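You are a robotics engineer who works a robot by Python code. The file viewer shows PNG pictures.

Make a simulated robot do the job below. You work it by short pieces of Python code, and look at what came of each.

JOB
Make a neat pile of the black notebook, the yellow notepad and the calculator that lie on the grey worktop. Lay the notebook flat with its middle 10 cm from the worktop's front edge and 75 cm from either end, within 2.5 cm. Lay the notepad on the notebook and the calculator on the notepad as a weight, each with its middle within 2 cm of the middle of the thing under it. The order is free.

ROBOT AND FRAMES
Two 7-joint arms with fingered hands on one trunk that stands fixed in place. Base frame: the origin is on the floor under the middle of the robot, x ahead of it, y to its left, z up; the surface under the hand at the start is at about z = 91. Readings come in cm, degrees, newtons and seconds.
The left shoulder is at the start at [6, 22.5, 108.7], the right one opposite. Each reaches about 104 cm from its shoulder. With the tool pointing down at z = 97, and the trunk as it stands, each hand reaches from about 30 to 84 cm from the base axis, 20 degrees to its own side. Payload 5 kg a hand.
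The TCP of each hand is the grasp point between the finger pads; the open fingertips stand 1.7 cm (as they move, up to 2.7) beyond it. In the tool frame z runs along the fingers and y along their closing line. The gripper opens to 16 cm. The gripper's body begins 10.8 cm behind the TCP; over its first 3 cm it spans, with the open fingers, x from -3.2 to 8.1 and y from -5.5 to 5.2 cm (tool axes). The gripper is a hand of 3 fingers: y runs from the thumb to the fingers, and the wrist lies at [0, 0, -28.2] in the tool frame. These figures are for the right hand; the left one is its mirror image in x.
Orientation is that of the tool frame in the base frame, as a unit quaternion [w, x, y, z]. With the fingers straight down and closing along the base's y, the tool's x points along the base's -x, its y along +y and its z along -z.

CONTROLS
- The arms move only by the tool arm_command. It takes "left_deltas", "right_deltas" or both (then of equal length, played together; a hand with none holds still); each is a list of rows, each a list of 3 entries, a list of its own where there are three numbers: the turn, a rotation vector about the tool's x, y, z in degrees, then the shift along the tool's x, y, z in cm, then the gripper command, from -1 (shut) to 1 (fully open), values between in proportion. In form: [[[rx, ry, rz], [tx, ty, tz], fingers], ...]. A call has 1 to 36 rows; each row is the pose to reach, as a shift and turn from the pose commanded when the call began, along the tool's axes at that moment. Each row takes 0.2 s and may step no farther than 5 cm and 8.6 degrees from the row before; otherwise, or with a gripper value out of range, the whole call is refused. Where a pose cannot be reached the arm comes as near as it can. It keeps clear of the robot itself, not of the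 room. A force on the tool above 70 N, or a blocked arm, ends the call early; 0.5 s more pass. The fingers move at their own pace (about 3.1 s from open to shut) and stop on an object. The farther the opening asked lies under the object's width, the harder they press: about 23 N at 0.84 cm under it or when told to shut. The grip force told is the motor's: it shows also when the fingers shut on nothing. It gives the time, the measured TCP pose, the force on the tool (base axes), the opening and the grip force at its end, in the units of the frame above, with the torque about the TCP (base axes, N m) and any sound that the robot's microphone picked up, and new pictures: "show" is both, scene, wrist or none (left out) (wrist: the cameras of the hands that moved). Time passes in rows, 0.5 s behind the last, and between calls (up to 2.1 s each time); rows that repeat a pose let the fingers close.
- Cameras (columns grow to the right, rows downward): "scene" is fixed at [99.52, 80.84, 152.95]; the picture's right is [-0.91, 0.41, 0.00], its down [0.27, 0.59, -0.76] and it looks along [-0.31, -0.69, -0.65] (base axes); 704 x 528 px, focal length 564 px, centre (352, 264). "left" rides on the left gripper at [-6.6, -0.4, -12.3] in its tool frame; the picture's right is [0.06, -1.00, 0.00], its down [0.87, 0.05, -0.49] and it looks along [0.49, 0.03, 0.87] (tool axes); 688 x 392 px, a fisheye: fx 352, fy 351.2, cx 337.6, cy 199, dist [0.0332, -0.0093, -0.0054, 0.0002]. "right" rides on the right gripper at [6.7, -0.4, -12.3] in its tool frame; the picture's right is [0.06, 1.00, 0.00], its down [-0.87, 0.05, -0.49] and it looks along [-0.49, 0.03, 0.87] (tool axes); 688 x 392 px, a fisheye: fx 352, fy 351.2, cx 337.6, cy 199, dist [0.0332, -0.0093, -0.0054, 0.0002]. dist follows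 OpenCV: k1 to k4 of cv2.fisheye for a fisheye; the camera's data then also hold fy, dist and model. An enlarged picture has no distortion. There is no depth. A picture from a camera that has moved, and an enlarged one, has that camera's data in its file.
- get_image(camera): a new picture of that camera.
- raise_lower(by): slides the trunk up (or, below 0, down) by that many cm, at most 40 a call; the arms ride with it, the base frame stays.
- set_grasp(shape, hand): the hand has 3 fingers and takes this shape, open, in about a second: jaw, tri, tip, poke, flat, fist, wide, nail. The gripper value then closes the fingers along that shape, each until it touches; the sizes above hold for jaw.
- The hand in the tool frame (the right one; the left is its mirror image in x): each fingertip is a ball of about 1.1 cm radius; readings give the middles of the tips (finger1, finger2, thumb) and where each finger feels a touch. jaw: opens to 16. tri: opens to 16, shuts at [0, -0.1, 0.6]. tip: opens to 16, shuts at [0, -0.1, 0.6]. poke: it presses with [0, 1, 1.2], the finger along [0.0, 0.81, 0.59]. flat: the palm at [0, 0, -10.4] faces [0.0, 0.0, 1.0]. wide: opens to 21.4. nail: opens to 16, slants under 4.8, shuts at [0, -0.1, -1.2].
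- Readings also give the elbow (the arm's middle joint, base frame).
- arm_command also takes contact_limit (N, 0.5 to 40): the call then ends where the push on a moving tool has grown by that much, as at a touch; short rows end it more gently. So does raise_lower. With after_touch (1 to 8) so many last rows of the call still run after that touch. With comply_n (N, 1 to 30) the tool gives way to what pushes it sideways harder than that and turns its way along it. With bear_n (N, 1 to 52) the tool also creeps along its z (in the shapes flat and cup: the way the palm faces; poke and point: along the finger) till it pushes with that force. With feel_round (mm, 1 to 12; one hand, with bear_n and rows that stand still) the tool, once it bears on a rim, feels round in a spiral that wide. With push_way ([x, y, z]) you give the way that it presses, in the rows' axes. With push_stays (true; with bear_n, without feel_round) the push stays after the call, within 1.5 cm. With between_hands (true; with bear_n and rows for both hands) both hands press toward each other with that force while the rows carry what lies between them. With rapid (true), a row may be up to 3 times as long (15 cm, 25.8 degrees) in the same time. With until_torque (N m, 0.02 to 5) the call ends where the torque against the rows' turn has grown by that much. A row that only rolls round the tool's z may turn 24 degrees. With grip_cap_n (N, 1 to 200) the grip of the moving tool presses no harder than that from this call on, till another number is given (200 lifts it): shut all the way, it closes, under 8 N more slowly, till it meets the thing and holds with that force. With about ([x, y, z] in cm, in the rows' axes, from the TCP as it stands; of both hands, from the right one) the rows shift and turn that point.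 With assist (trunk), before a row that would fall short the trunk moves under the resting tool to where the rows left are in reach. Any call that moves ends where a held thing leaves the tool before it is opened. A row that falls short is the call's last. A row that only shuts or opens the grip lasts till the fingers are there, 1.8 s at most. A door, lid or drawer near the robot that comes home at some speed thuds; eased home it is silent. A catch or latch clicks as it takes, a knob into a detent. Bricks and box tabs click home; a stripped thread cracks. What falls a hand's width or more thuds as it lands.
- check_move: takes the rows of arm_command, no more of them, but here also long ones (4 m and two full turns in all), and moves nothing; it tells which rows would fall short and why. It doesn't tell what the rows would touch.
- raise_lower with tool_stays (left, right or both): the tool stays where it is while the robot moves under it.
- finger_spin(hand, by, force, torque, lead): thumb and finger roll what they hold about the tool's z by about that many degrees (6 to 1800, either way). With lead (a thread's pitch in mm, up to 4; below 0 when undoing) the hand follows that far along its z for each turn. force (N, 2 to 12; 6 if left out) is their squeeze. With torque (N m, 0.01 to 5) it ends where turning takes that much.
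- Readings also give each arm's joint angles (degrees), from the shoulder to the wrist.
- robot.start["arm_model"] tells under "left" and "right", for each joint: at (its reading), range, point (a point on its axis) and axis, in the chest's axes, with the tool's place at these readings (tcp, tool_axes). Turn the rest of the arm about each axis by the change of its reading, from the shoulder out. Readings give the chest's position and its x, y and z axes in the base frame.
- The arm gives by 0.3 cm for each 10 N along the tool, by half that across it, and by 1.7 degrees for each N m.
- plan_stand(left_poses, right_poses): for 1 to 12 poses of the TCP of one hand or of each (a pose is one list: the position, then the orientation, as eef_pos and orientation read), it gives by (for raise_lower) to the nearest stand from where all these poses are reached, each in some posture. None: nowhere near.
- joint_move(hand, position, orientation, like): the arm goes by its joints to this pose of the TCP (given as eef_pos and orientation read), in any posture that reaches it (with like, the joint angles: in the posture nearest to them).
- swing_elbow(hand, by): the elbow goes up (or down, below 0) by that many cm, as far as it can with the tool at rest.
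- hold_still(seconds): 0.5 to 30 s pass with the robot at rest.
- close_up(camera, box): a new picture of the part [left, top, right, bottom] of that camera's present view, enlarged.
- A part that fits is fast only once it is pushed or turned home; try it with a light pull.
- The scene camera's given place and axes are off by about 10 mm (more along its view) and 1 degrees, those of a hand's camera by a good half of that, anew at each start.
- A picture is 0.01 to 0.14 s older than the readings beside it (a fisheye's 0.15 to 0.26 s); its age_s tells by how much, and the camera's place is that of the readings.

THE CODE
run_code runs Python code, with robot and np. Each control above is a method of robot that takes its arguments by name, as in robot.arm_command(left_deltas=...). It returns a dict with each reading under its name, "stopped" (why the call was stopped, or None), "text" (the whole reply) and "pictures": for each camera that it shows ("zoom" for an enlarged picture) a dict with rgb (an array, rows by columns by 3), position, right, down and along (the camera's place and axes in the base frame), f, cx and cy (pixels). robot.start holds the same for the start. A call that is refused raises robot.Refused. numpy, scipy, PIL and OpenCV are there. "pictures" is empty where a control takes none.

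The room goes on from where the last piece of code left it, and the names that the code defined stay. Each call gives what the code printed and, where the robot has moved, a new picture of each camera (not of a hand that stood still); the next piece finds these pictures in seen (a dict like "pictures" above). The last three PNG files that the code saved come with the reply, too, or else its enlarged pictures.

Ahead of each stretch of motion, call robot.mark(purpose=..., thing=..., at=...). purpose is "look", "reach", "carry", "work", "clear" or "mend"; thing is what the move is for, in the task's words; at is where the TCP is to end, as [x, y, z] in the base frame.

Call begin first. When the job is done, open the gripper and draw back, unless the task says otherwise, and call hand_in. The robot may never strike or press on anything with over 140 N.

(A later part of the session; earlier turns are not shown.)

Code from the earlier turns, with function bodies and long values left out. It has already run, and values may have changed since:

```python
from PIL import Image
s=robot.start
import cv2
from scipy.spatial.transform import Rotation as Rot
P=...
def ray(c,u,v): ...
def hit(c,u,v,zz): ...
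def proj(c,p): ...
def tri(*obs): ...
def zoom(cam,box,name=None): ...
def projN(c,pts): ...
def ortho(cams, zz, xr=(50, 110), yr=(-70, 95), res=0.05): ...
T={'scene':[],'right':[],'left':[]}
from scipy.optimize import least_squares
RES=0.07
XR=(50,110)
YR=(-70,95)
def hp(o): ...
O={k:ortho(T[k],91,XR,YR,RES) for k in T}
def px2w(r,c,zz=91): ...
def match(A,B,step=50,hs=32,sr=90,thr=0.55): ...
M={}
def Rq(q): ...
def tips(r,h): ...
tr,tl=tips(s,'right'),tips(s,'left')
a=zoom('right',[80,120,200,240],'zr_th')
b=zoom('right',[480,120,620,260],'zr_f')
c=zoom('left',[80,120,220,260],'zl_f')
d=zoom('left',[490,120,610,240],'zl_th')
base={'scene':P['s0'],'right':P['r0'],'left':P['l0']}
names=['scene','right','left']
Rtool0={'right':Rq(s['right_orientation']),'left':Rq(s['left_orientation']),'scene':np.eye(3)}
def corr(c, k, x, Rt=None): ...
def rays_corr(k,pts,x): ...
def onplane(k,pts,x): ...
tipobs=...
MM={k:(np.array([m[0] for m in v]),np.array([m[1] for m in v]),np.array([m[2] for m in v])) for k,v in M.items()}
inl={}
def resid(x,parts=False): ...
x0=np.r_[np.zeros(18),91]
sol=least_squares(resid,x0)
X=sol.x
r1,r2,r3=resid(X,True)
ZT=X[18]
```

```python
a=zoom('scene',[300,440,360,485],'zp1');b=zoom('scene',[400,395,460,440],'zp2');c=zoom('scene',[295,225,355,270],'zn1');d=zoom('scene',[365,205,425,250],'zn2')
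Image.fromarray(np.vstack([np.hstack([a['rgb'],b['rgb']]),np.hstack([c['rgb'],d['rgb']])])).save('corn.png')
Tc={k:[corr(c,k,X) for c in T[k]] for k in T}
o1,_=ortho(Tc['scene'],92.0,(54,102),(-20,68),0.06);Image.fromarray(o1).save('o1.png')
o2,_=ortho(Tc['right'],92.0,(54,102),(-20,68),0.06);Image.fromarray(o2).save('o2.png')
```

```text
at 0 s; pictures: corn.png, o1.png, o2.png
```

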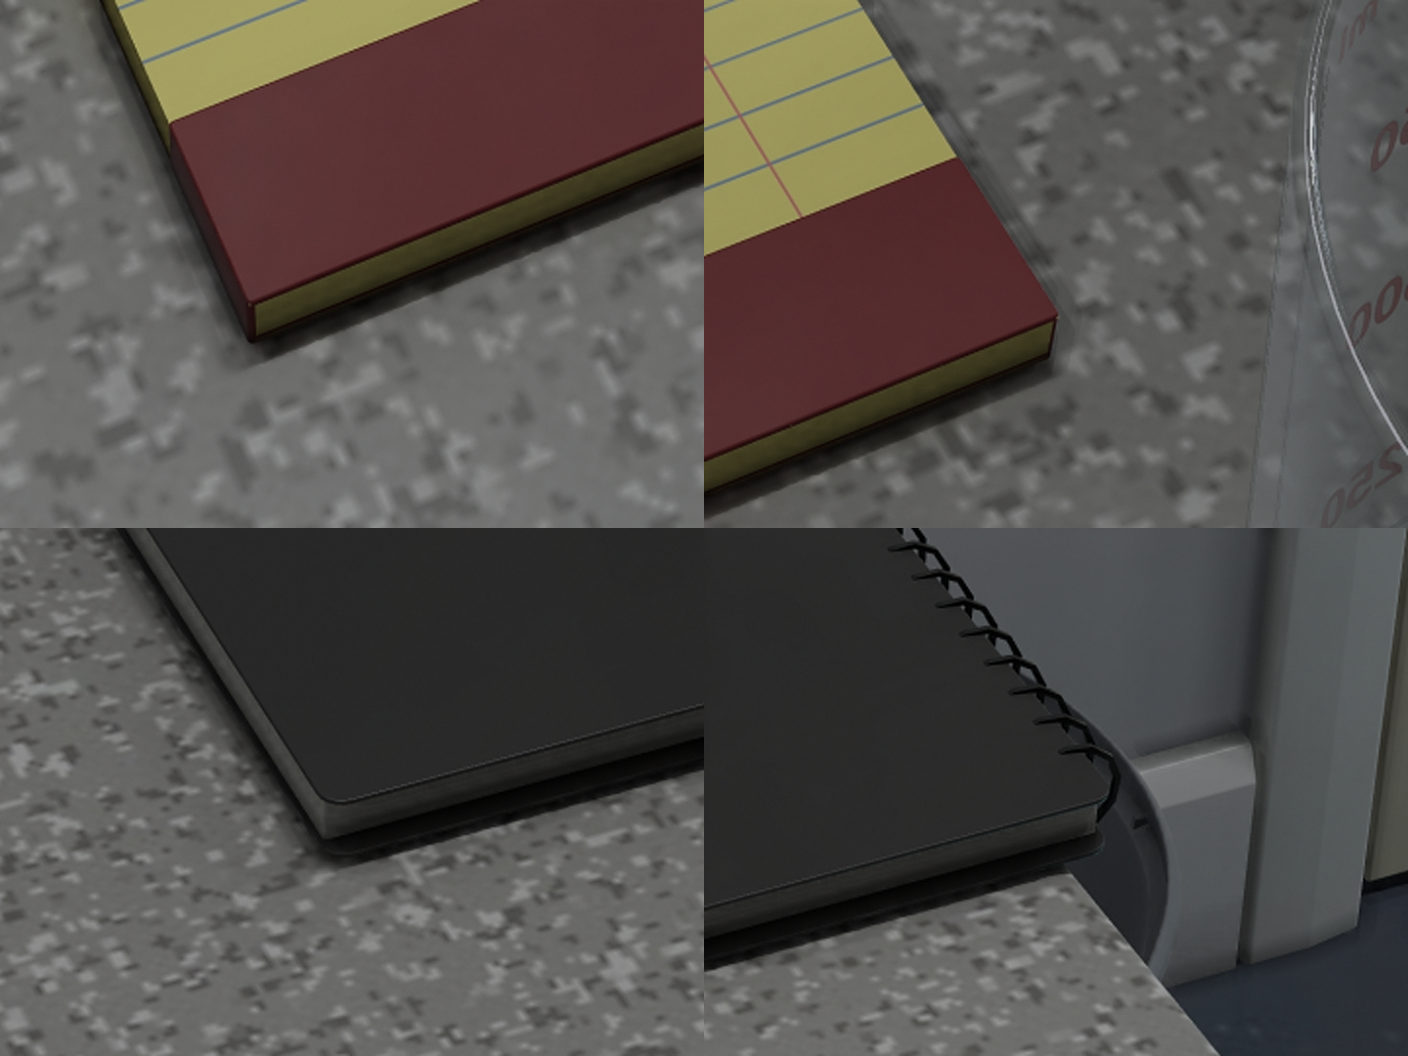

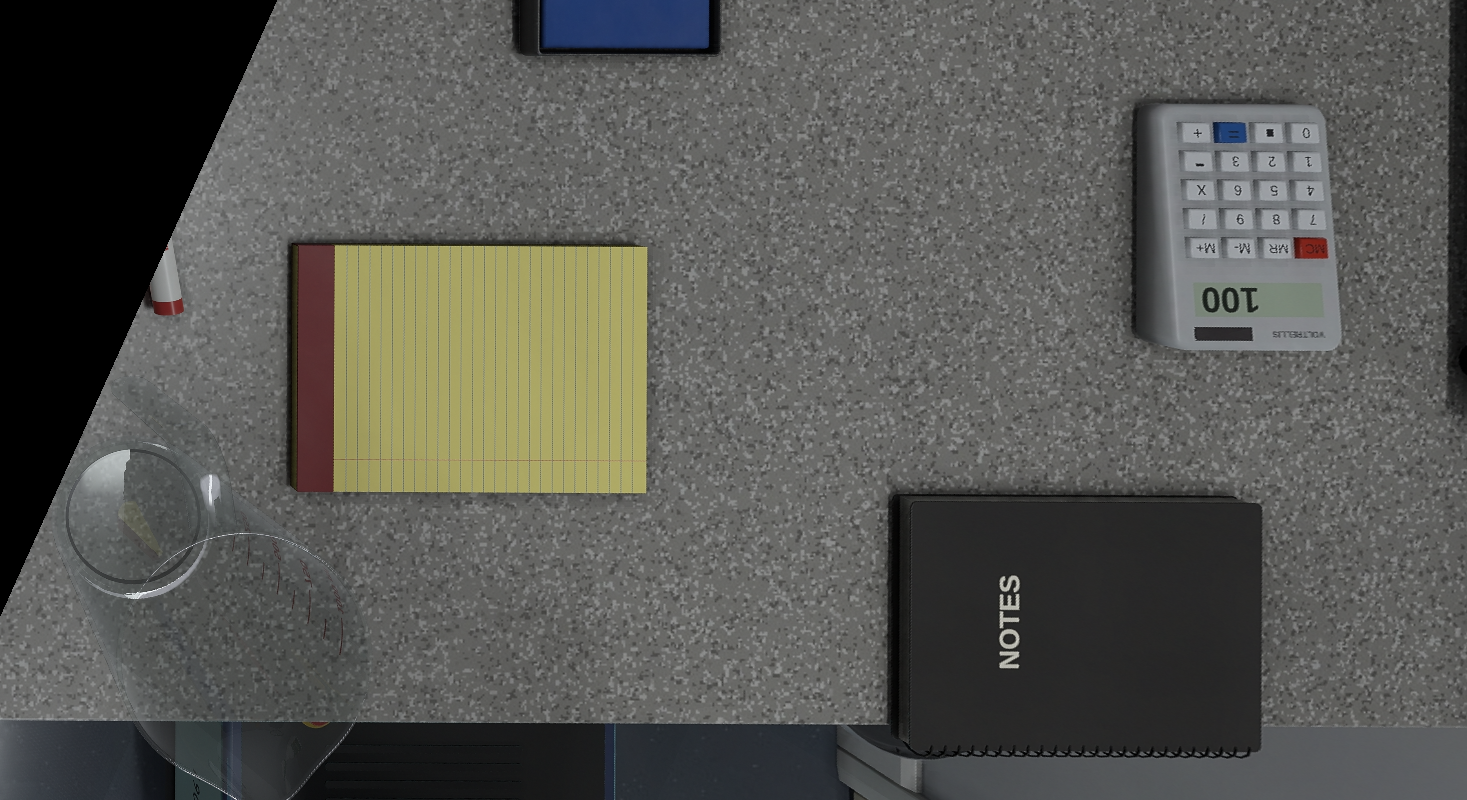

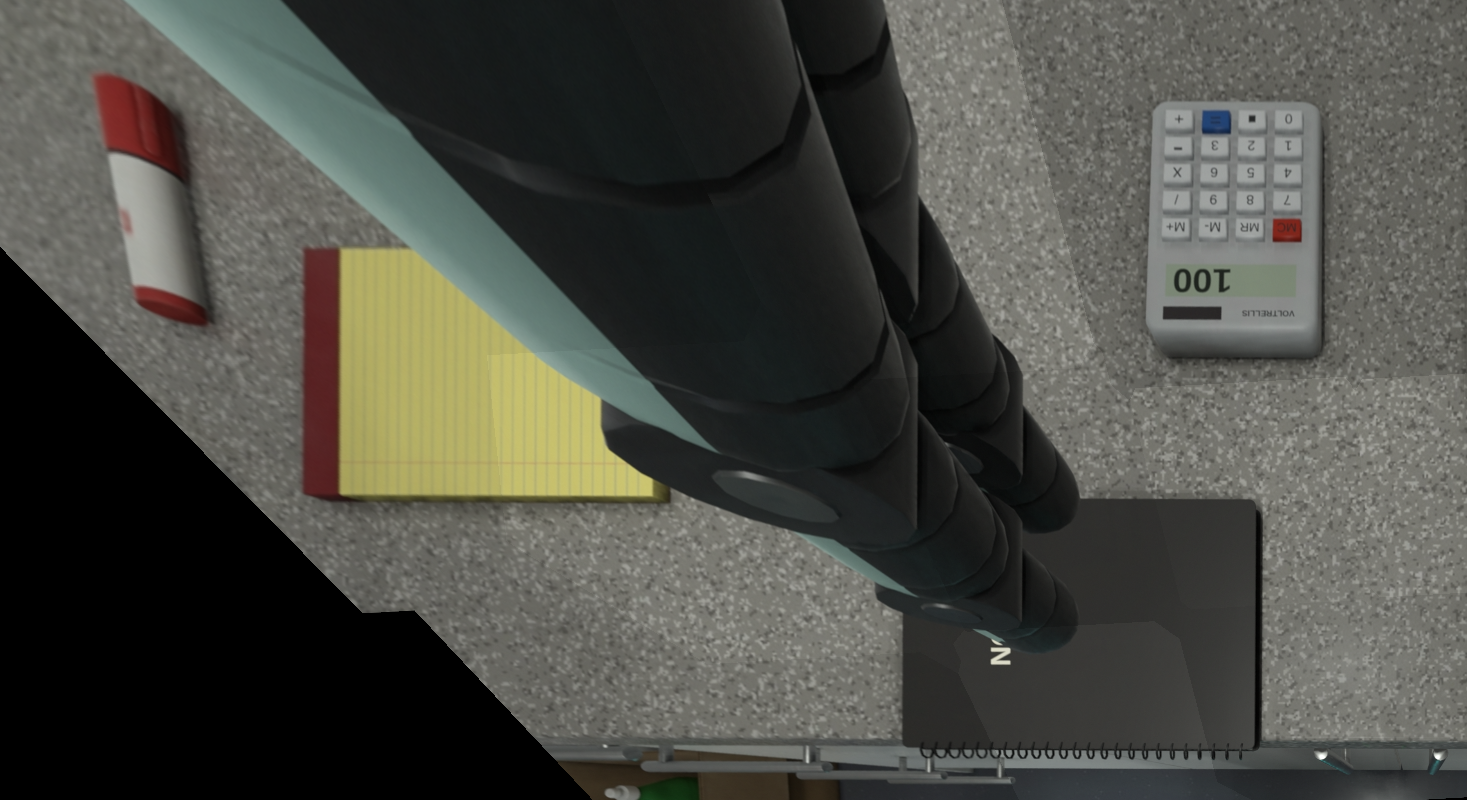

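```python
def C(n,k): return corr(P[n],k,X)
def height(c,bot,top,z0=None):
    p=hit(c,*bot,ZT if z0 is None else z0);o,d=ray(c,*top)
    t=((p-o)[:2]@d[:2])/(d[:2]@d[:2]);return p,(o+t*d)[2]-p[2]
print('pad',height(C('zp1','scene'),(252,343),(250,302)),height(C('zp2','scene'),(1051-704,357),(1058-704,316)))
print('nb',height(C('zn1','scene'),(342,857-528),(338,802-528)),height(C('zn2','scene'),(1098-704,853-528),(1100-704,802-528)))
print('pad corners',[hit(C('zpad','scene'),*u,ZT+0.9) for u in [(77,150),(352,63),(557,388),(239,517)]])
print('nb corners',[hit(C('znb','scene'),*u,ZT+1.2) for u in [(91,143),(368,80),(556,313),(250,396)]])
for nm,u1,u2 in [('MC',(359,203),(240,336)),('=',(172,337),(313,434)),('0',(144,261),(222,433)),('M+',(407,315),(388,343)),('solar',(557,257),(388,258))]:
    print(nm,tri((C('zcal','scene'),*u1),(C('zr_cal','right'),*u2)))
print('cal bottom',[hit(C('zcal','scene'),*u,ZT+.3) for u in [(165,452),(606,348)]],[hit(C('zr_cal','right'),*u,ZT+.3) for u in [(215,204),(436,211),(182,430)]])
# arm model
AM=s['arm_model']
def fk(h,q,chest=None):
    m=AM[h];Tm=np.eye(4);pts=[]
    for i in range(7):
        ax=np.array(m['axis'][i]);p=np.array(m['point'][i]);R=Rot.from_rotvec(ax/np.linalg.norm(ax)*np.radians(q[i]-m['at'][i])).as_matrix()
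        pts.append(Tm[:3,:3]@p+Tm[:3,3])
        Ti=np.eye(4);Ti[:3,:3]=R;Ti[:3,3]=p-R@p;Tm=Tm@Ti
    ch=np.array(s['chest position'] if chest is None else chest)
    return Tm[:3,:3]@np.array(m['tcp'])+Tm[:3,3]+ch,Tm[:3,:3]@np.array(m['tool_axes']).T,np.array(pts)+ch
for e in [2,10,20,30,40,60,82]:
    q=list(AM['left']['at']);q[3]=e;p,R,pts=fk('left',q);print(e,np.linalg.norm(pts[5]-pts[1]))
```

```text
pad (array([87.27, 50.04, 91.06]), np.float64(0.8060384860131933)) (array([72.47, 50.12, 91.06]), np.float64(0.7804361836605835))
nb (array([71.75, 13.43, 91.06]), np.float64(1.0466200035994575)) (array([57.32, 13.52, 91.06]), np.float64(0.9814443155396191))
pad corners [array([87.19, 29.15, 91.96]), array([72.42, 29.23, 91.96]), array([72.58, 50.21, 91.96]), array([87.29, 50.16, 91.96])]
nb corners [array([71.9 , -7.23, 92.26]), array([57.07, -7.17, 92.26]), array([57.44, 13.74, 92.26]), array([72.13, 13.66, 92.26])]
MC (array([87.24, -9.44, 92.91]), [0.01, 0.01])
= (array([94.06, -5.14, 92.5 ]), [0.02, 0.02])
0 (array([94.1 , -9.43, 92.57]), [0.0, 0.0])
M+ (array([87.32, -2.96, 92.88]), [0.02, 0.02])
solar (array([82.29, -3.96, 92.99]), [0.01, 0.01])
cal bottom [array([95.29, -1.12, 91.36]), array([81.78, -0.93, 91.36])] [array([ 81.26, -11.01,  91.36]), array([81.13, -1.77, 91.36]), array([ 95.61, -11.09,  91.36])]
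2 75.62712210266956
10 75.89445343906198
20 75.71077125154676
30 74.95323183307246
40 73.62767278959957
60 69.31770317571316
82 62.165474022610674
at 0 s; pictures: none, as the robot has not moved
```

```python
def Rdown(yaw=0,lean=(0,0,0)):
    R0=np.diag([-1.,1,-1]);return Rot.from_rotvec(np.radians(lean)).as_matrix()@Rot.from_euler('z',yaw,degrees=True).as_matrix()@R0
def quat(R):
    q=Rot.from_matrix(R).as_quat();return [float(q[3]),float(q[0]),float(q[1]),float(q[2])]
def pose(p,R): return [float(v) for v in p]+quat(R)
def ps(**k):
    try: return robot.plan_stand(**k)['text']
    except robot.Refused as e: return 'REF '+str(e)
for y in [39.7,38.5,37,35]:
    for ln in [0,4,8]:
        print(y,ln,ps(left_poses=[pose([79.87,y,93],Rdown(-90,(ln,0,0)))]))
for x in [79,78,77,76,74]:
    print(x,ps(left_poses=[pose([x,39.7,93],Rdown(-90))]))
for ln in [15,20,25,30,35,40]:
    print('calc',ln,ps(right_poses=[pose([88,-6.2,93],Rdown(0,(0,-ln,0)))]))
print(ps(right_poses=[pose([64.5,3.4,93],Rdown(-90)),pose([67.7,15,93],Rdown(-90))]))
print(ps(left_poses=[pose([64.5,3.4,93],Rdown(-90)),pose([67.7,15,93],Rdown(-90))]))
```

```text
39.7 0 by: None
39.7 4 by: None
39.7 8 by: None
38.5 0 by: None
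38.5 4 by: None
38.5 8 by: None
37 0 by: None
37 4 by: None
37 8 by: None
35 0 by: None
35 4 by: None
35 8 by: None
79 by: None
78 by: None
77 by: None
76 by: None
74 by: 10.0
calc 15 by: None
calc 20 by: None
calc 25 by: 10.0
calc 30 by: 0.0
calc 35 by: 0.0
calc 40 by: 0.0
by: None
by: 10.0
at 0 s; pictures: scene
```

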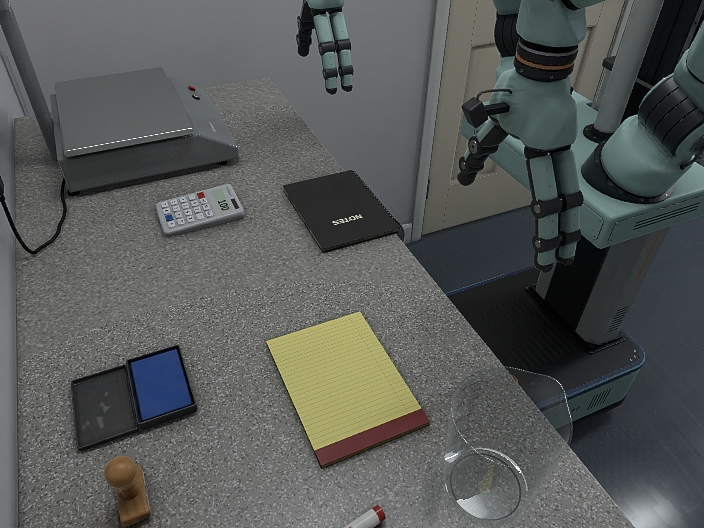

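```python
cur={h:(np.array(s[h+'_eef_pos'],float),Rq(s[h+'_orientation'])) for h in('left','right')}
def row(h,p,R,g,ref=None):
    p0,R0=cur[h] if ref is None else ref
    return [[float(v) for v in np.degrees(Rot.from_matrix(R0.T@R).as_rotvec())],[float(v) for v in R0.T@(np.array(p)-p0)],float(g)]
def chk(h,poses):
    try: return robot.check_move(**{h+'_deltas':[row(h,p,R,1) for p,R in poses]})['text']
    except robot.Refused as e: return 'REF '+str(e)
# pose relative to the present trunk: lower the target by the trunk's rise
for up in [0,10,11.4]:
  for x,y in [(79.87,39.7),(79.87,37.5),(78,39.7),(76,39.7)]:
    print(up,x,y,chk('left',[([x,y,93-up],Rdown(-90))]))
for up in [0,10]:
    print('nb L',up,chk('left',[([64.5,3.4,93-up],Rdown(-90)),([67.7,15,93-up],Rdown(-90))]))
    print('nb R',up,chk('right',[([64.5,3.4,93-up],Rdown(-90)),([67.7,15,93-up],Rdown(-90))]))
```

```text
0 79.87 39.7 left hand would fall short: row 1 (row 1: the arm is stretched; short by 1.0 cm and 3.0 degrees; the last pose is in reach with the trunk moved by 5.0 cm; with assist the robot looks for a place from which the rows are in reach)
left fingertips at the last pose, as now bent (base frame): [[88.9, 38.2, 92.4], [88.9, 41.2, 92.4], [70.6, 39.6, 92.5]]
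0 79.87 37.5 left hand would fall short: row 1 (row 1: the arm is stretched; short by 0.4 cm and 1.0 degrees; the last pose is in reach with the trunk moved by 5.0 cm; with assist the robot looks for a place from which the rows are in reach)
left fingertips at the last pose, as now bent (base frame): [[88.9, 36.0, 92.4], [88.9, 39.0, 92.4], [70.6, 37.4, 92.5]]
0 78 39.7 every row is in reach
left fingertips at the last pose, as now bent (base frame): [[87.0, 38.2, 92.4], [87.0, 41.2, 92.4], [68.7, 39.6, 92.5]]
0 76 39.7 every row is in reach
left fingertips at the last pose, as now bent (base frame): [[85.0, 38.2, 92.4], [85.0, 41.2, 92.4], [66.7, 39.6, 92.5]]
10 79.87 39.7 every row is in reach
left fingertips at the last pose, as now bent (base frame): [[88.9, 38.2, 82.4], [88.9, 41.2, 82.4], [70.6, 39.6, 82.5]]
10 79.87 37.5 every row is in reach
left fingertips at the last pose, as now bent (base frame): [[88.9, 36.0, 82.4], [88.9, 39.0, 82.4], [70.6, 37.4, 82.5]]
10 78 39.7 every row is in reach
left fingertips at the last pose, as now bent (base frame): [[87.0, 38.2, 82.4], [87.0, 41.2, 82.4], [68.7, 39.6, 82.5]]
10 76 39.7 every row is in reach
left fingertips at the last pose, as now bent (base frame): [[85.0, 38.2, 82.4], [85.0, 41.2, 82.4], [66.7, 39.6, 82.5]]
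11.4 79.87 39.7 every row is in reach
left fingertips at the last pose, as now bent (base frame): [[88.9, 38.2, 81.0], [88.9, 41.2, 81.0], [70.6, 39.6, 81.1]]
11.4 79.87 37.5 every row is in reach
left fingertips at the last pose, as now bent (base frame): [[88.9, 36.0, 81.0], [88.9, 39.0, 81.0], [70.6, 37.4, 81.1]]
11.4 78 39.7 every row is in reach
left fingertips at the last pose, as now bent (base frame): [[87.0, 38.2, 81.0], [87.0, 41.2, 81.0], [68.7, 39.6, 81.1]]
11.4 76 39.7 every row is in reach
left fingertips at the last pose, as now bent (base frame): [[85.0, 38.2, 81.0], [85.0, 41.2, 81.0], [66.7, 39.6, 81.1]]
nb L 0 every row is in reach
left fingertips at the last pose, as now bent (base frame): [[76.8, 13.4, 92.4], [76.7, 16.4, 92.4], [58.5, 14.9, 92.5]]
nb R 0 every row is in reach
right fingertips at the last pose, as now bent (base frame): [[76.8, 16.5, 92.3], [76.8, 13.5, 92.3], [58.6, 15.0, 92.5]]
nb L 10 every row is in reach
left fingertips at the last pose, as now bent (base frame): [[76.8, 13.4, 82.4], [76.7, 16.4, 82.4], [58.5, 14.9, 82.5]]
nb R 10 every row is in reach
right fingertips at the last pose, as now bent (base frame): [[76.8, 16.5, 82.3], [76.8, 13.5, 82.3], [58.6, 15.0, 82.5]]
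at 0 s; pictures: scene
```

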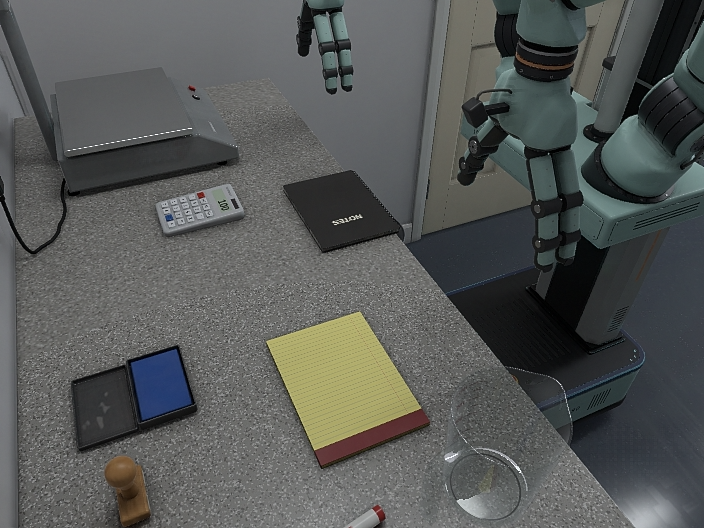

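```python
from scipy.interpolate import CubicSpline, PchipInterpolator
from scipy.spatial.transform import Slerp
LOG=[]
def meas(r,h): return np.array(r[h+'_eef_pos'],float),Rq(r[h+'_orientation'])
def show(r,hs=('left','right')):
    LOG.append(r)
    print('t',r['t'],'stopped',r['stopped'])
    keep=[l for l in r['text'].split('\n') if not any(l.startswith(o+'_') for o in('left','right') if o not in hs)]
    print('\n'.join(keep))
def gw(w): return float(np.clip(2*w/21.4-1,-1,1))
def ease(n,a=0.3,b=0.35):
    t=(np.arange(n*20)+.5)/(n*20)
    v=np.minimum(1,np.minimum(np.sin(np.minimum(t/a,1)*np.pi/2) if a else 1,np.sin(np.minimum((1-t)/b,1)*np.pi/2) if b else 1))
    c=np.cumsum(v);return (c/c[-1])[19::20]
def path(h,wps,R1=None,n=12,g=1,rot=(0,1),a=0.3,b=0.35):
    p0,R0=cur[h];W=np.array([p0]+[np.array(w,float) for w in wps])
    d=np.r_[0,np.cumsum(np.linalg.norm(np.diff(W,axis=0),axis=1)+1e-6)];d/=d[-1]
    f=PchipInterpolator(d,W,axis=0)
    uu=np.linspace(0,1,400);L=np.r_[0,np.cumsum(np.linalg.norm(np.diff(f(uu),axis=0),axis=1)+1e-9)];L/=L[-1]
    sl=Slerp([0,1],Rot.from_matrix([R0,R0 if R1 is None else R1]));out=[]
    for i,e in enumerate(ease(n,a,b)):
        k=float(np.clip((e-rot[0])/(rot[1]-rot[0]),0,1))
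        out.append((f(np.interp(e,L,uu)),sl(k).as_matrix(),g(e) if callable(g) else g))
    return out
def steps(h,tr):
    Pp=np.array([cur[h][0]]+[t[0] for t in tr]);Rs=[cur[h][1]]+[t[1] for t in tr]
    return np.linalg.norm(np.diff(Pp,axis=0),axis=1).max(),max(np.degrees(Rot.from_matrix(a.T@b).magnitude()) for a,b in zip(Rs,Rs[1:]))
def rows(h,tr): return [row(h,*t) for t in tr]
def check(**tr):
    for h in tr: print(h,'max steps',steps(h,tr[h]))
    t=robot.check_move(**{h+'_deltas':rows(h,tr[h]) for h in tr})['text'];print(t);return 'fall short' not in t
def go(left=None,right=None,**k):
    tr={h:t for h,t in(('left',left),('right',right)) if t is not None}
    r=robot.arm_command(**{h+'_deltas':rows(h,tr[h]) for h in tr},**k)
    for h in tr:
        cur[h]=meas(r,h) if (r['stopped'] or 'bear_n' in k) else (np.array(tr[h][-1][0],float),tr[h][-1][1])
    show(r,tuple(tr));return r
NB=np.array([64.5,3.35]);GOAL=np.array([67.85,15.0]);PAD=np.array([79.87,39.68])
robot.mark(purpose='reach',thing='black notebook',at=[64.5,3.35,93.0])
r=robot.raise_lower(by=11,tool_stays='both');show(r)
r=robot.set_grasp(shape='wide',hand='right');show(r,('right',))
for h in cur: cur[h]=meas(r,h)
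RG=Rdown(-90.5)
tr=path('right',[[63,-3,102],[NB[0],NB[1],95.3]],RG,n=16,g=gw(17.6),rot=(0,0.97))
check(right=tr)
```

```text
t 2.2 stopped None
t: 2.2
left_eef_pos: [56.85, 38.36, 112.14]
left_orientation: [0.0, 0.001, 1.0, 0.0]
left_contact_force: [-0.1, 0.9, 0.1]
left_torque: [-0.01, -0.01, 0.02]
left_finger_gap: 15.98
left_gripper_force: 0.0
left_shape: jaw
left_fingertips: [[-1.52, 9.07, 0.59], [1.47, 9.13, 0.57], [-0.01, -9.21, 0.52]]
left_joint angles: [5.9, 20.5, -3.6, 94.1, -41.7, 75.0, 68.7]
left_elbow: [23.53, 36.87, 152.63]
right_eef_pos: [60.01, -16.42, 110.82]
right_orientation: [-0.001, 0.001, 1.0, 0.0]
right_contact_force: [1.0, 0.4, -0.2]
right_torque: [-0.03, -0.02, -0.04]
right_finger_gap: 15.96
right_gripper_force: 0.1
right_shape: jaw
right_fingertips: [[1.46, 9.03, 0.66], [-1.51, 9.06, 0.67], [-0.03, -9.21, 0.52]]
right_joint angles: [-11.9, 30.7, 1.4, 92.9, -43.6, 74.5, -85.9]
right_elbow: [29.2, -28.93, 151.81]
trunk travel left (down, up): [-58.5, 0.5]
chest position: [0.0, 0.04, 119.44]
chest axes: [[1.0, 0.0, -0.0001], [0.0, 1.0, -0.0001], [0.0001, 0.0001, 1.0]]
t 3.1 stopped None
t: 3.1
right_eef_pos: [60.02, -16.36, 110.89]
right_orientation: [0.0, 0.001, 1.0, 0.0]
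right_contact_force: [-0.4, 0.0, 0.1]
right_torque: [0.03, -0.02, 0.01]
right_finger_gap: 20.98
right_gripper_force: 0.0
right_shape: wide
right_fingertips: [[1.55, 11.58, -1.06], [-1.49, 11.6, -1.03], [0.04, -11.98, -1.6]]
right_joint angles: [-12.0, 30.6, 1.4, 92.8, -43.6, 74.5, -86.0]
right_elbow: [29.2, -28.93, 151.81]
trunk travel left (down, up): [-58.5, 0.5]
chest position: [-0.01, 0.04, 119.44]
chest axes: [[1.0, 0.0, -0.0001], [0.0, 1.0, -0.0001], [0.0001, 0.0001, 1.0]]
right max steps (np.float64(2.1054876958912243), np.float64(7.624705653207686))
every row is in reach
right fingertips at the last pose, as now bent (base frame): [[76.1, 4.8, 96.4], [76.0, 1.8, 96.4], [52.5, 3.4, 97.0]]
at 3 s; pictures: scene, right
```

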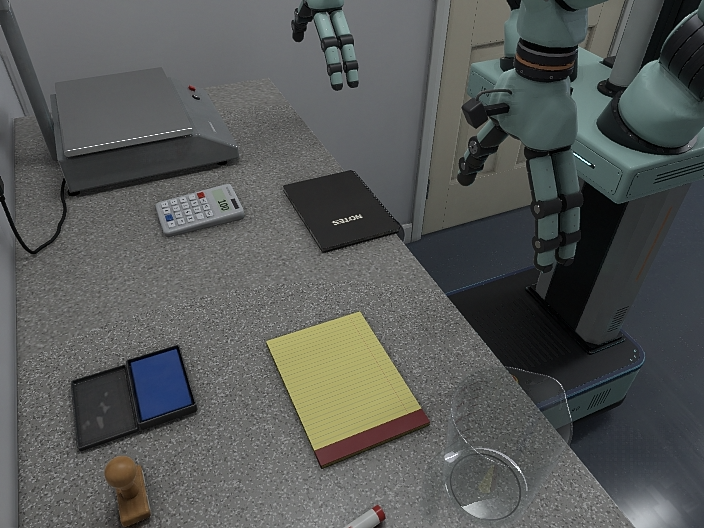

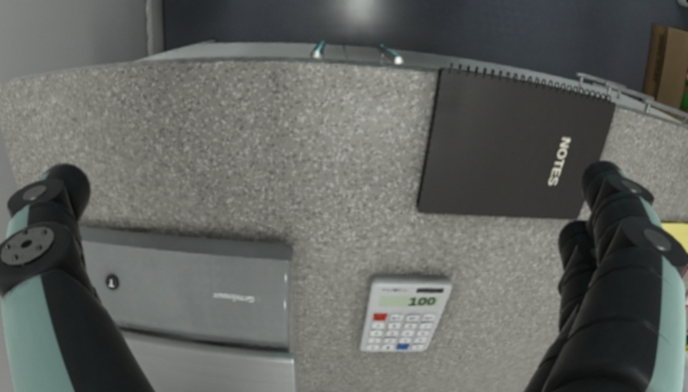

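```python
tr=path('right',[[63,-2.5,102],[NB[0],NB[1],95.0]],RG,n=16,g=gw(17.4),rot=(0,0.97))
r=go(right=tr,show='both')
print(tips(r,'right'))
def hc(r,h,c=None): return corr(r['pictures'][h] if c is None else c,h,X,Rq(r[h+'_orientation']))
zoom('scene',[270,130,430,270],'tmp')
```

```text
t 6.8 stopped None
t: 6.8
right_eef_pos: [64.41, 3.4, 95.16]
right_orientation: [-0.001, 0.71, 0.704, -0.001]
right_contact_force: [-0.5, 0.1, 0.8]
right_torque: [-0.01, -0.02, 0.0]
right_finger_gap: 17.08
right_gripper_force: 0.1
right_shape: wide
right_fingertips: [[1.52, 9.81, 0.32], [-1.46, 9.78, 0.33], [-0.07, -9.92, 0.14]]
right_joint angles: [-31.6, 59.9, -13.8, 76.8, -24.4, 61.7, 12.8]
right_elbow: [37.67, -10.9, 141.68]
right joints allow a turn about the tool's z of: [240.0, -200.0]
trunk travel left (down, up): [-58.5, 0.5]
chest position: [-0.01, 0.04, 119.44]
chest axes: [[1.0, 0.0, -0.0001], [0.0, 1.0, 0.0], [0.0001, 0.0, 1.0]]
[[74.23  4.84 94.81]
 [74.18  1.86 94.8 ]
 [54.49  3.41 95.05]]
at 7 s; pictures: scene, right, 118_zoom.png
```

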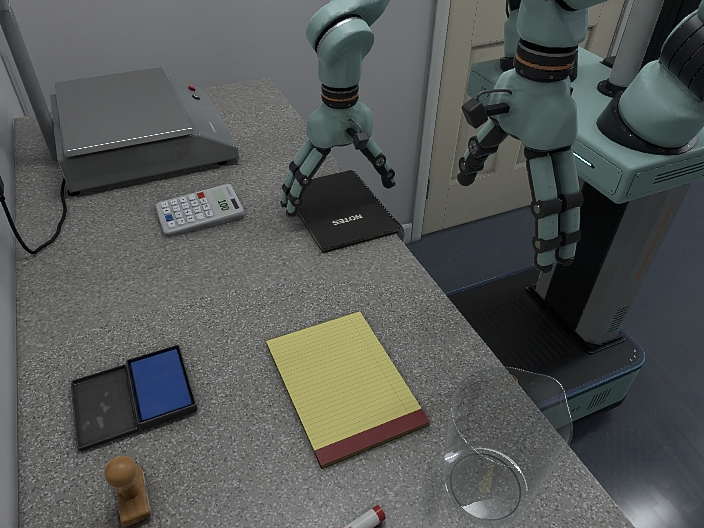

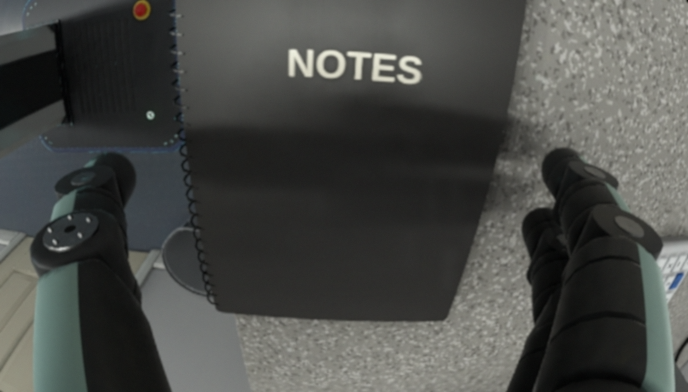

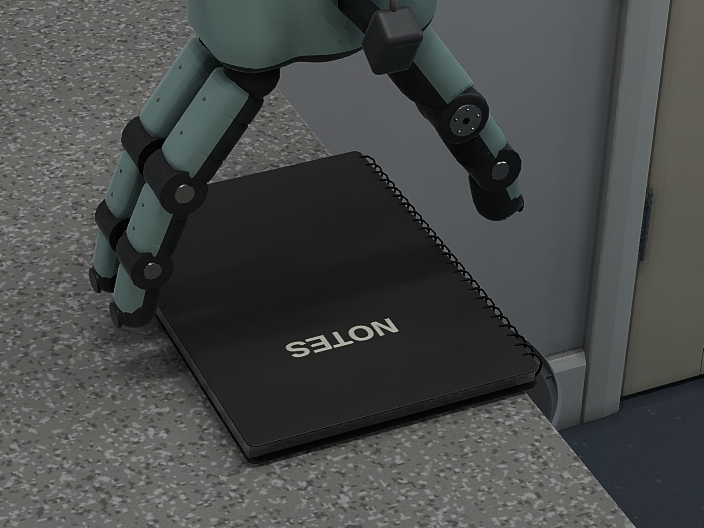

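```python
c=hc(r,'right')
for u in [(526,2),(503,125),(470,250),(447,320),(218,311),(188,150),(183,30),(330,319)]: print(u,hit(c,*u,ZT+1.02))
print('edge',hit(c,236,318,ZT),hit(c,250,388,ZT))
print([proj(corr(P['tmp'],'scene',X),p) for p in tips(r,'right')])
```

```text
(526, 2) [72.12 11.52 92.08]
(503, 125) [72.01  5.75 92.08]
(470, 250) [72.02 -1.47 92.08]
(447, 320) [72.07 -7.27 92.08]
(218, 311) [57.26 -7.22 92.08]
(188, 150) [57.27  3.73 92.08]
(183, 30) [57.54  9.33 92.08]
(330, 319) [64.46 -7.22 92.08]
edge [58.   -8.93 91.06] [ 57.79 -18.57  91.06]
[array([133.47, 307.18]), array([113.03, 273.19]), array([495.23, 196.09])]
at 7 s; pictures: none, as the robot has not moved
```

```python
zs=[94.6,94.1,93.6,93.2,92.95,92.8,92.65,92.5,92.35,92.2,92.05]
tr=[(np.array([64.6,3.3,zz]),RG,gw(16.7)) for zz in zs]
r=go(right=tr,contact_limit=2.5,show='both');print(tips(r,'right'))
zoom('scene',[270,150,430,270],'tmp')
```

```text
t 9.7 stopped stopped in row 11 (right hand): the force on the tool changed by as much as was asked; the commanded pose now lies on the row's line, as far along as the tool got
t: 9.7
right_eef_pos: [64.44, 3.29, 92.44]
right_orientation: [0.001, 0.71, 0.704, 0.002]
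right_contact_force: [-0.7, 0.4, 1.8]
right_torque: [-0.01, -0.08, 0.03]
right_finger_gap: 16.25
right_gripper_force: 0.1
right_shape: wide
right_fingertips: [[1.55, 9.35, 0.54], [-1.47, 9.36, 0.51], [0.03, -9.52, 0.3]]
right_touch: [[1.51, 9.39, 1.34], [-1.46, 9.38, 1.44], -]
right_joint angles: [-30.9, 61.9, -13.7, 77.3, -23.7, 58.1, 14.1]
right_elbow: [38.4, -10.78, 140.5]
right joints allow a turn about the tool's z of: [230.0, -200.0]
trunk travel left (down, up): [-58.3, 0.7]
chest position: [-0.02, 0.04, 119.44]
chest axes: [[1.0, 0.0, 0.0], [0.0, 1.0, -0.0001], [0.0, 0.0001, 1.0]]
stopped in row 11 (right hand): the force on the tool changed by as much as was asked; the commanded pose now lies on the row's line, as far along as the tool got
[[73.81  4.76 91.94]
 [73.79  1.74 91.97]
 [54.92  3.4  92.1 ]]
at 10 s; pictures: scene, right, 121_zoom.png
```

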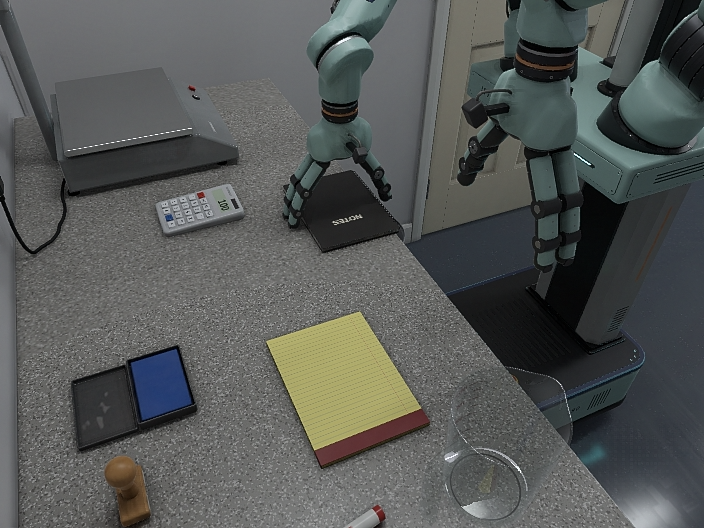

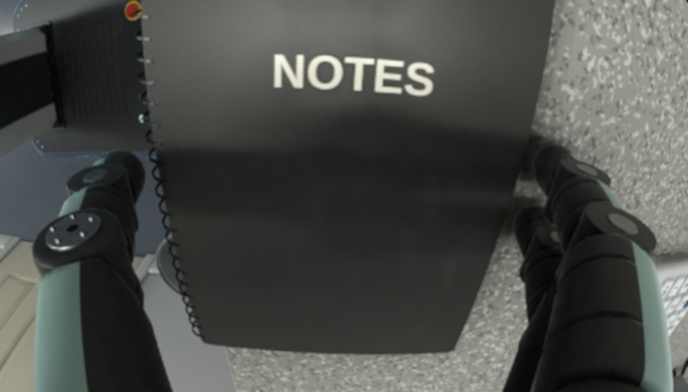

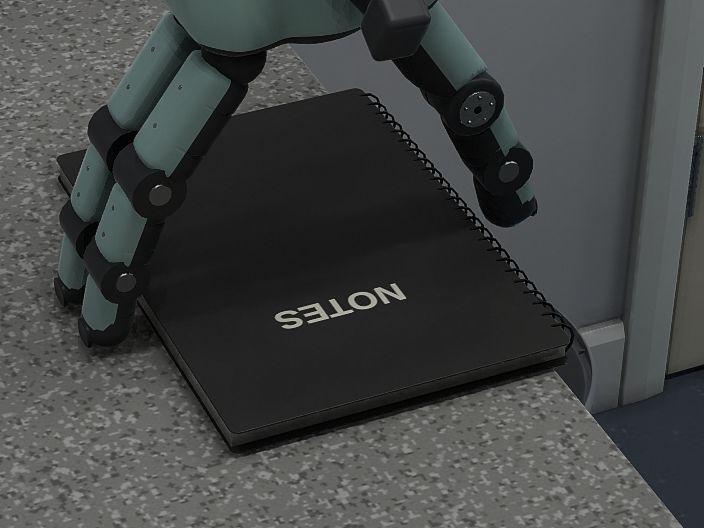

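```python
cur['right']=(np.array([64.6,3.3,92.40]),RG)
tr=[(np.array([64.6,3.3,zz]),RG,g) for zz,g in [(92.55,gw(15.7)),(92.68,gw(15.0)),(92.70,-1),(92.70,-1)]]
r=go(right=tr,grip_cap_n=14,show='both');print(tips(r,'right'))
zoom('scene',[270,150,430,270],'tmp')
```

```text
t 11.0 stopped None
t: 11.0
right_eef_pos: [64.61, 3.29, 92.73]
right_orientation: [-0.001, 0.71, 0.705, 0.001]
right_contact_force: [-0.4, 1.2, 0.1]
right_torque: [-0.03, -0.01, -0.01]
right_finger_gap: 15.39
right_gripper_force: 14.5
right_shape: wide
right_fingertips: [[1.49, 8.44, 0.79], [-1.51, 8.35, 0.72], [0.12, -8.87, 0.58]]
right_touch: [[1.53, 7.58, 0.56], [-1.52, 7.51, 0.56], [0.04, -7.89, 0.43]]
right_joint angles: [-30.9, 61.7, -13.7, 77.2, -23.8, 58.6, 13.9]
right_elbow: [38.63, -10.52, 140.54]
right joints allow a turn about the tool's z of: [230.0, -200.0]
trunk travel left (down, up): [-58.3, 0.7]
chest position: [-0.01, 0.04, 119.44]
chest axes: [[1.0, 0.0, -0.0001], [0.0, 1.0, -0.0001], [0.0001, 0.0001, 1.0]]
[[73.06  4.72 91.94]
 [72.95  1.72 92.01]
 [55.74  3.47 92.15]]
at 11 s; pictures: scene, right, 124_zoom.png
```

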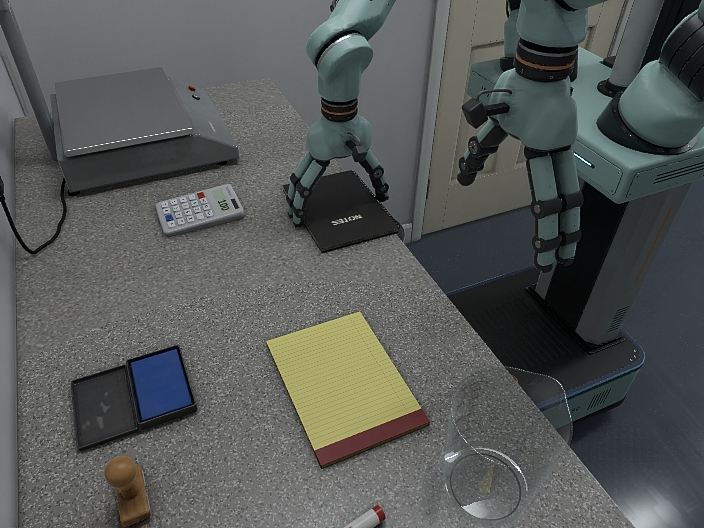

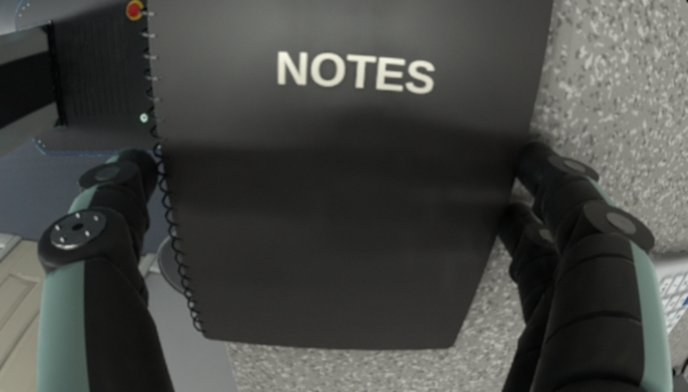

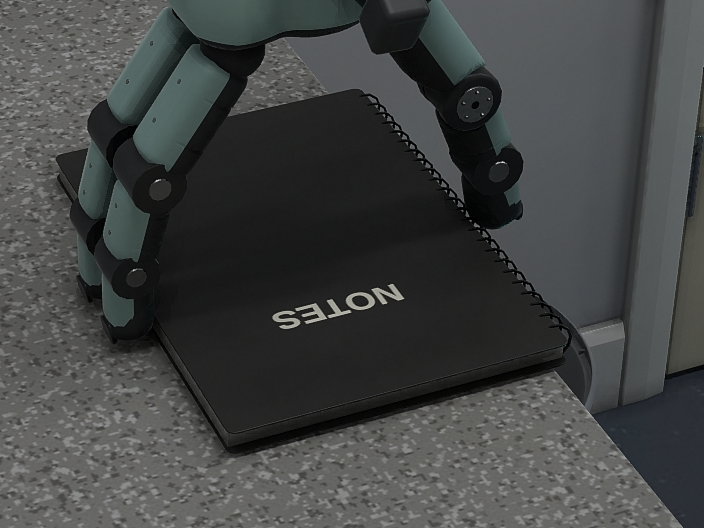

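```python
robot.mark(purpose='carry',thing='black notebook',at=[67.9,15.0,92.8])
tr=path('right',[[64.7,3.6,93.9],[66.2,9,94.6],[67.8,14.6,94.1],[67.9,15.0,93.4]],RG,n=13,g=-1,a=0.4,b=0.35)
r=go(right=tr,show='both');print(tips(r,'right'))
zoom('scene',[270,180,450,315],'tmp')
```

```text
t 14.0 stopped None
t: 14.0
right_eef_pos: [67.88, 15.05, 93.31]
right_orientation: [-0.001, 0.71, 0.705, 0.001]
right_contact_force: [0.7, -0.4, -1.8]
right_torque: [-0.01, -0.01, 0.02]
right_finger_gap: 15.38
right_gripper_force: 13.7
right_shape: wide
right_fingertips: [[1.49, 8.44, 0.79], [-1.51, 8.35, 0.72], [0.12, -8.87, 0.58]]
right_touch: [[1.55, 7.55, 0.54], [-1.48, 7.58, 0.5], [-0.09, -7.97, 0.47]]
right_joint angles: [-35.1, 77.1, -13.3, 47.2, -26.8, 78.7, 11.2]
right_elbow: [39.21, -3.51, 131.76]
right joints allow a turn about the tool's z of: [190.0, -190.0]
trunk travel left (down, up): [-58.3, 0.7]
chest position: [0.01, 0.05, 119.44]
chest axes: [[1.0, 0.0, -0.0003], [0.0, 1.0, -0.0002], [0.0003, 0.0002, 1.0]]
[[76.33 16.48 92.52]
 [76.22 13.48 92.59]
 [59.01 15.23 92.73]]
at 14 s; pictures: scene, right, 127_zoom.png
```

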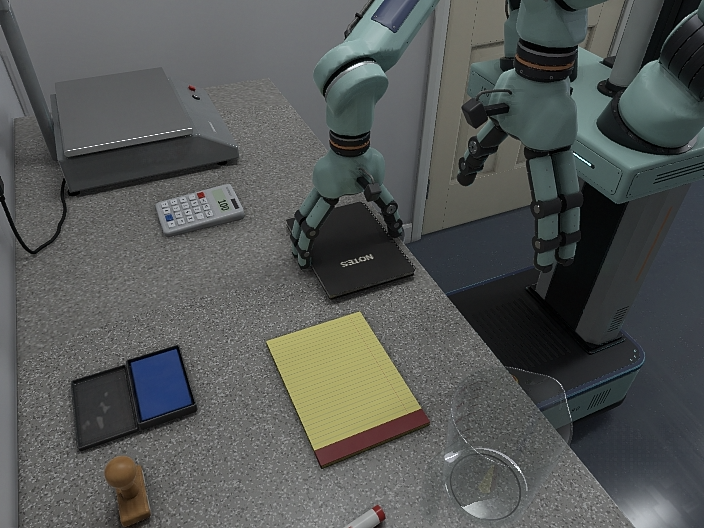

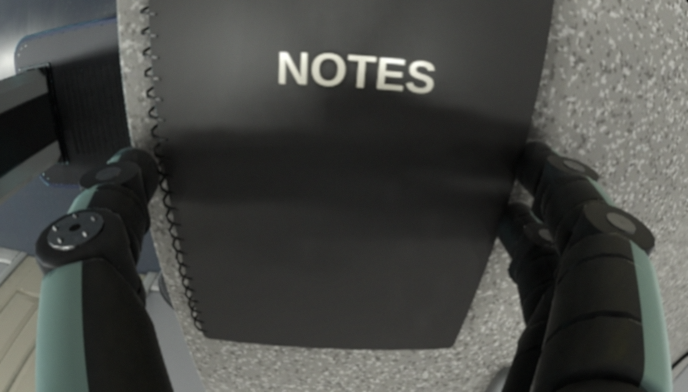

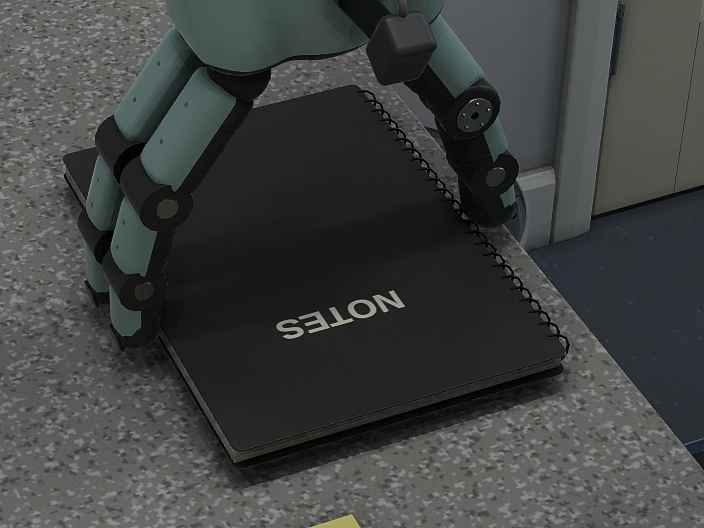

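```python
c=hc(r,'right')
for u in [(553,2),(530,125),(480,280),(455,346),(205,337),(330,348)]: print(u,hit(c,*u,ZT+1.07+0.6))
print('edge',[hit(c,*u,ZT) for u in [(117,10),(123,100),(131,143),(165,290),(205,388)]])
cs=corr(P['tmp'],'scene',X)
print('scene nb',[hit(cs,*u,ZT+1.65) for u in [(62,157),(360,84),(566,353),(236,452)]],'edge',[hit(cs,*u,ZT) for u in[(560,300),(700,472)]])
```

```text
(553, 2) [75.63 23.22 92.73]
(530, 125) [75.61 18.17 92.73]
(480, 280) [75.48  9.96 92.73]
(455, 346) [75.6   4.49 92.73]
(205, 337) [60.58  4.51 92.73]
(330, 348) [68.05  4.41 92.73]
edge [array([58.1 , 22.23, 91.06]), array([57.97, 18.09, 91.06]), array([58.04, 15.97, 91.06]), array([57.82,  6.49, 91.06]), array([58.04, -4.97, 91.06])]
scene nb [array([75.27,  4.1 , 92.71]), array([60.24,  4.25, 92.71]), array([60.68, 25.08, 92.71]), array([75.48, 24.98, 92.71])] edge [array([58.17, 20.39, 91.06]), array([58.21, 31.95, 91.06])]
at 14 s; pictures: none, as the robot has not moved
```

```python
tr=[(np.array([67.9,15.1,zz]),RG,g) for zz,g in [(93.1,-1),(92.85,-1),(92.68,-1),(92.62,-1)]]
r=go(right=tr,show='none')
```

```text
t 15.0 stopped None
t: 15.0
right_eef_pos: [67.92, 15.15, 92.62]
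right_orientation: [-0.001, 0.71, 0.705, 0.001]
right_contact_force: [-0.8, -1.8, 0.1]
right_torque: [-0.02, 0.01, -0.01]
right_finger_gap: 15.38
right_gripper_force: 13.9
right_shape: wide
right_fingertips: [[1.49, 8.44, 0.79], [-1.51, 8.35, 0.72], [0.12, -8.87, 0.58]]
right_touch: [[1.6, 7.58, 0.64], [-1.52, 7.66, 0.62], [0.01, -7.84, 0.4]]
right_joint angles: [-35.0, 77.8, -13.2, 46.9, -26.6, 78.2, 11.5]
right_elbow: [39.36, -3.45, 131.42]
right joints allow a turn about the tool's z of: [190.0, -190.0]
trunk travel left (down, up): [-58.3, 0.7]
chest position: [-0.01, 0.05, 119.45]
chest axes: [[1.0, 0.0, -0.0001], [0.0, 1.0, -0.0002], [0.0001, 0.0002, 1.0]]
at 15 s; pictures: scene, right
```

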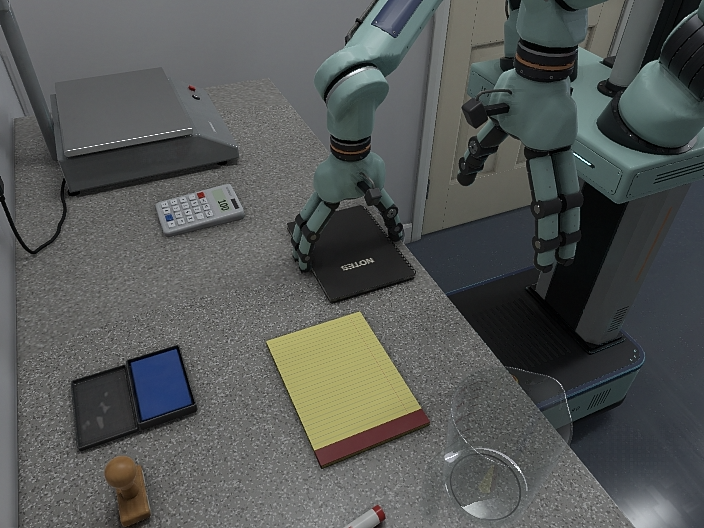

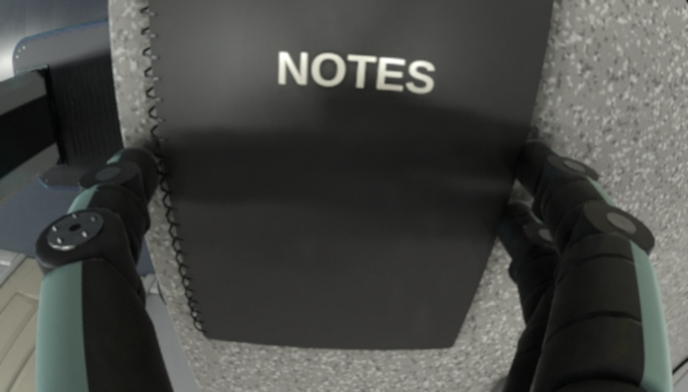

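```python
robot.mark(purpose='clear',thing='black notebook',at=[67.9,15.1,96.0])
tr=[(np.array([67.9,15.1,zz]),RG,gw(17.4)) for zz in [92.62,92.62,92.8,93.5,94.7,96.0]]
r=go(right=tr,show='none')
robot.mark(purpose='reach',thing='yellow notepad',at=[79.7,39.0,92.5])
r=robot.set_grasp(shape='wide',hand='left');show(r,('left',));cur['left']=meas(r,'left')
RP=Rdown(-90.3);RC=Rdown(-180,(0,-11,0))
trl=path('left',[[71,38.7,103],[79.5,39.0,94.8]],RP,n=17,g=gw(17.4),rot=(0,0.95))
trr=path('right',[[69.5,12.5,99],[77,2,101.5],[83.9,-6.1,98.0]],RC,n=17,g=lambda e:gw(17.4-4*e),rot=(0.02,1))
check(left=trl,right=trr)
```

```text
t 18.1 stopped None
t: 18.1
right_eef_pos: [67.83, 15.13, 95.99]
right_orientation: [-0.001, 0.71, 0.705, 0.001]
right_contact_force: [-0.2, -0.4, -0.7]
right_torque: [0.0, 0.0, 0.01]
right_finger_gap: 17.55
right_gripper_force: 0.0
right_shape: wide
right_fingertips: [[1.5, 9.84, 0.18], [-1.46, 9.8, 0.18], [-0.01, -9.96, 0.11]]
right_joint angles: [-35.9, 75.5, -13.6, 46.5, -27.5, 81.7, 10.1]
right_elbow: [38.66, -3.64, 133.36]
right joints allow a turn about the tool's z of: [190.0, -190.0]
trunk travel left (down, up): [-58.3, 0.7]
chest position: [-0.02, 0.04, 119.44]
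chest axes: [[1.0, 0.0, 0.0], [0.0, 1.0, -0.0001], [0.0, 0.0001, 1.0]]
t 19.0 stopped None
t: 19.0
left_eef_pos: [56.93, 38.35, 112.15]
left_orientation: [0.0, 0.001, 1.0, 0.0]
left_contact_force: [0.2, -0.2, -0.7]
left_torque: [0.01, 0.03, -0.04]
left_finger_gap: 21.14
left_gripper_force: 0.0
left_shape: wide
left_fingertips: [[-1.52, 11.67, -1.13], [1.5, 11.7, -1.15], [0.06, -12.03, -1.49]]
left_joint angles: [5.9, 20.5, -3.6, 94.0, -41.8, 75.1, 68.7]
left_elbow: [23.53, 36.87, 152.63]
trunk travel left (down, up): [-58.3, 0.7]
chest position: [0.0, 0.05, 119.44]
chest axes: [[1.0, 0.0, -0.0001], [0.0, 1.0, -0.0002], [0.0001, 0.0002, 1.0]]
left max steps (np.float64(2.206085201937913), np.float64(7.311062245427565))
right max steps (np.float64(2.2237868953031033), np.float64(7.07511540463918))
every row is in reach
left fingertips at the last pose, as now bent (base frame): [[91.2, 37.6, 96.0], [91.2, 40.6, 96.0], [67.4, 39.2, 96.4]]
right fingertips at the last pose, as now bent (base frame): [[85.4, -15.9, 98.0], [82.4, -15.9, 97.5], [83.9, 3.8, 97.9]]
at 19 s; pictures: scene, right, left
```

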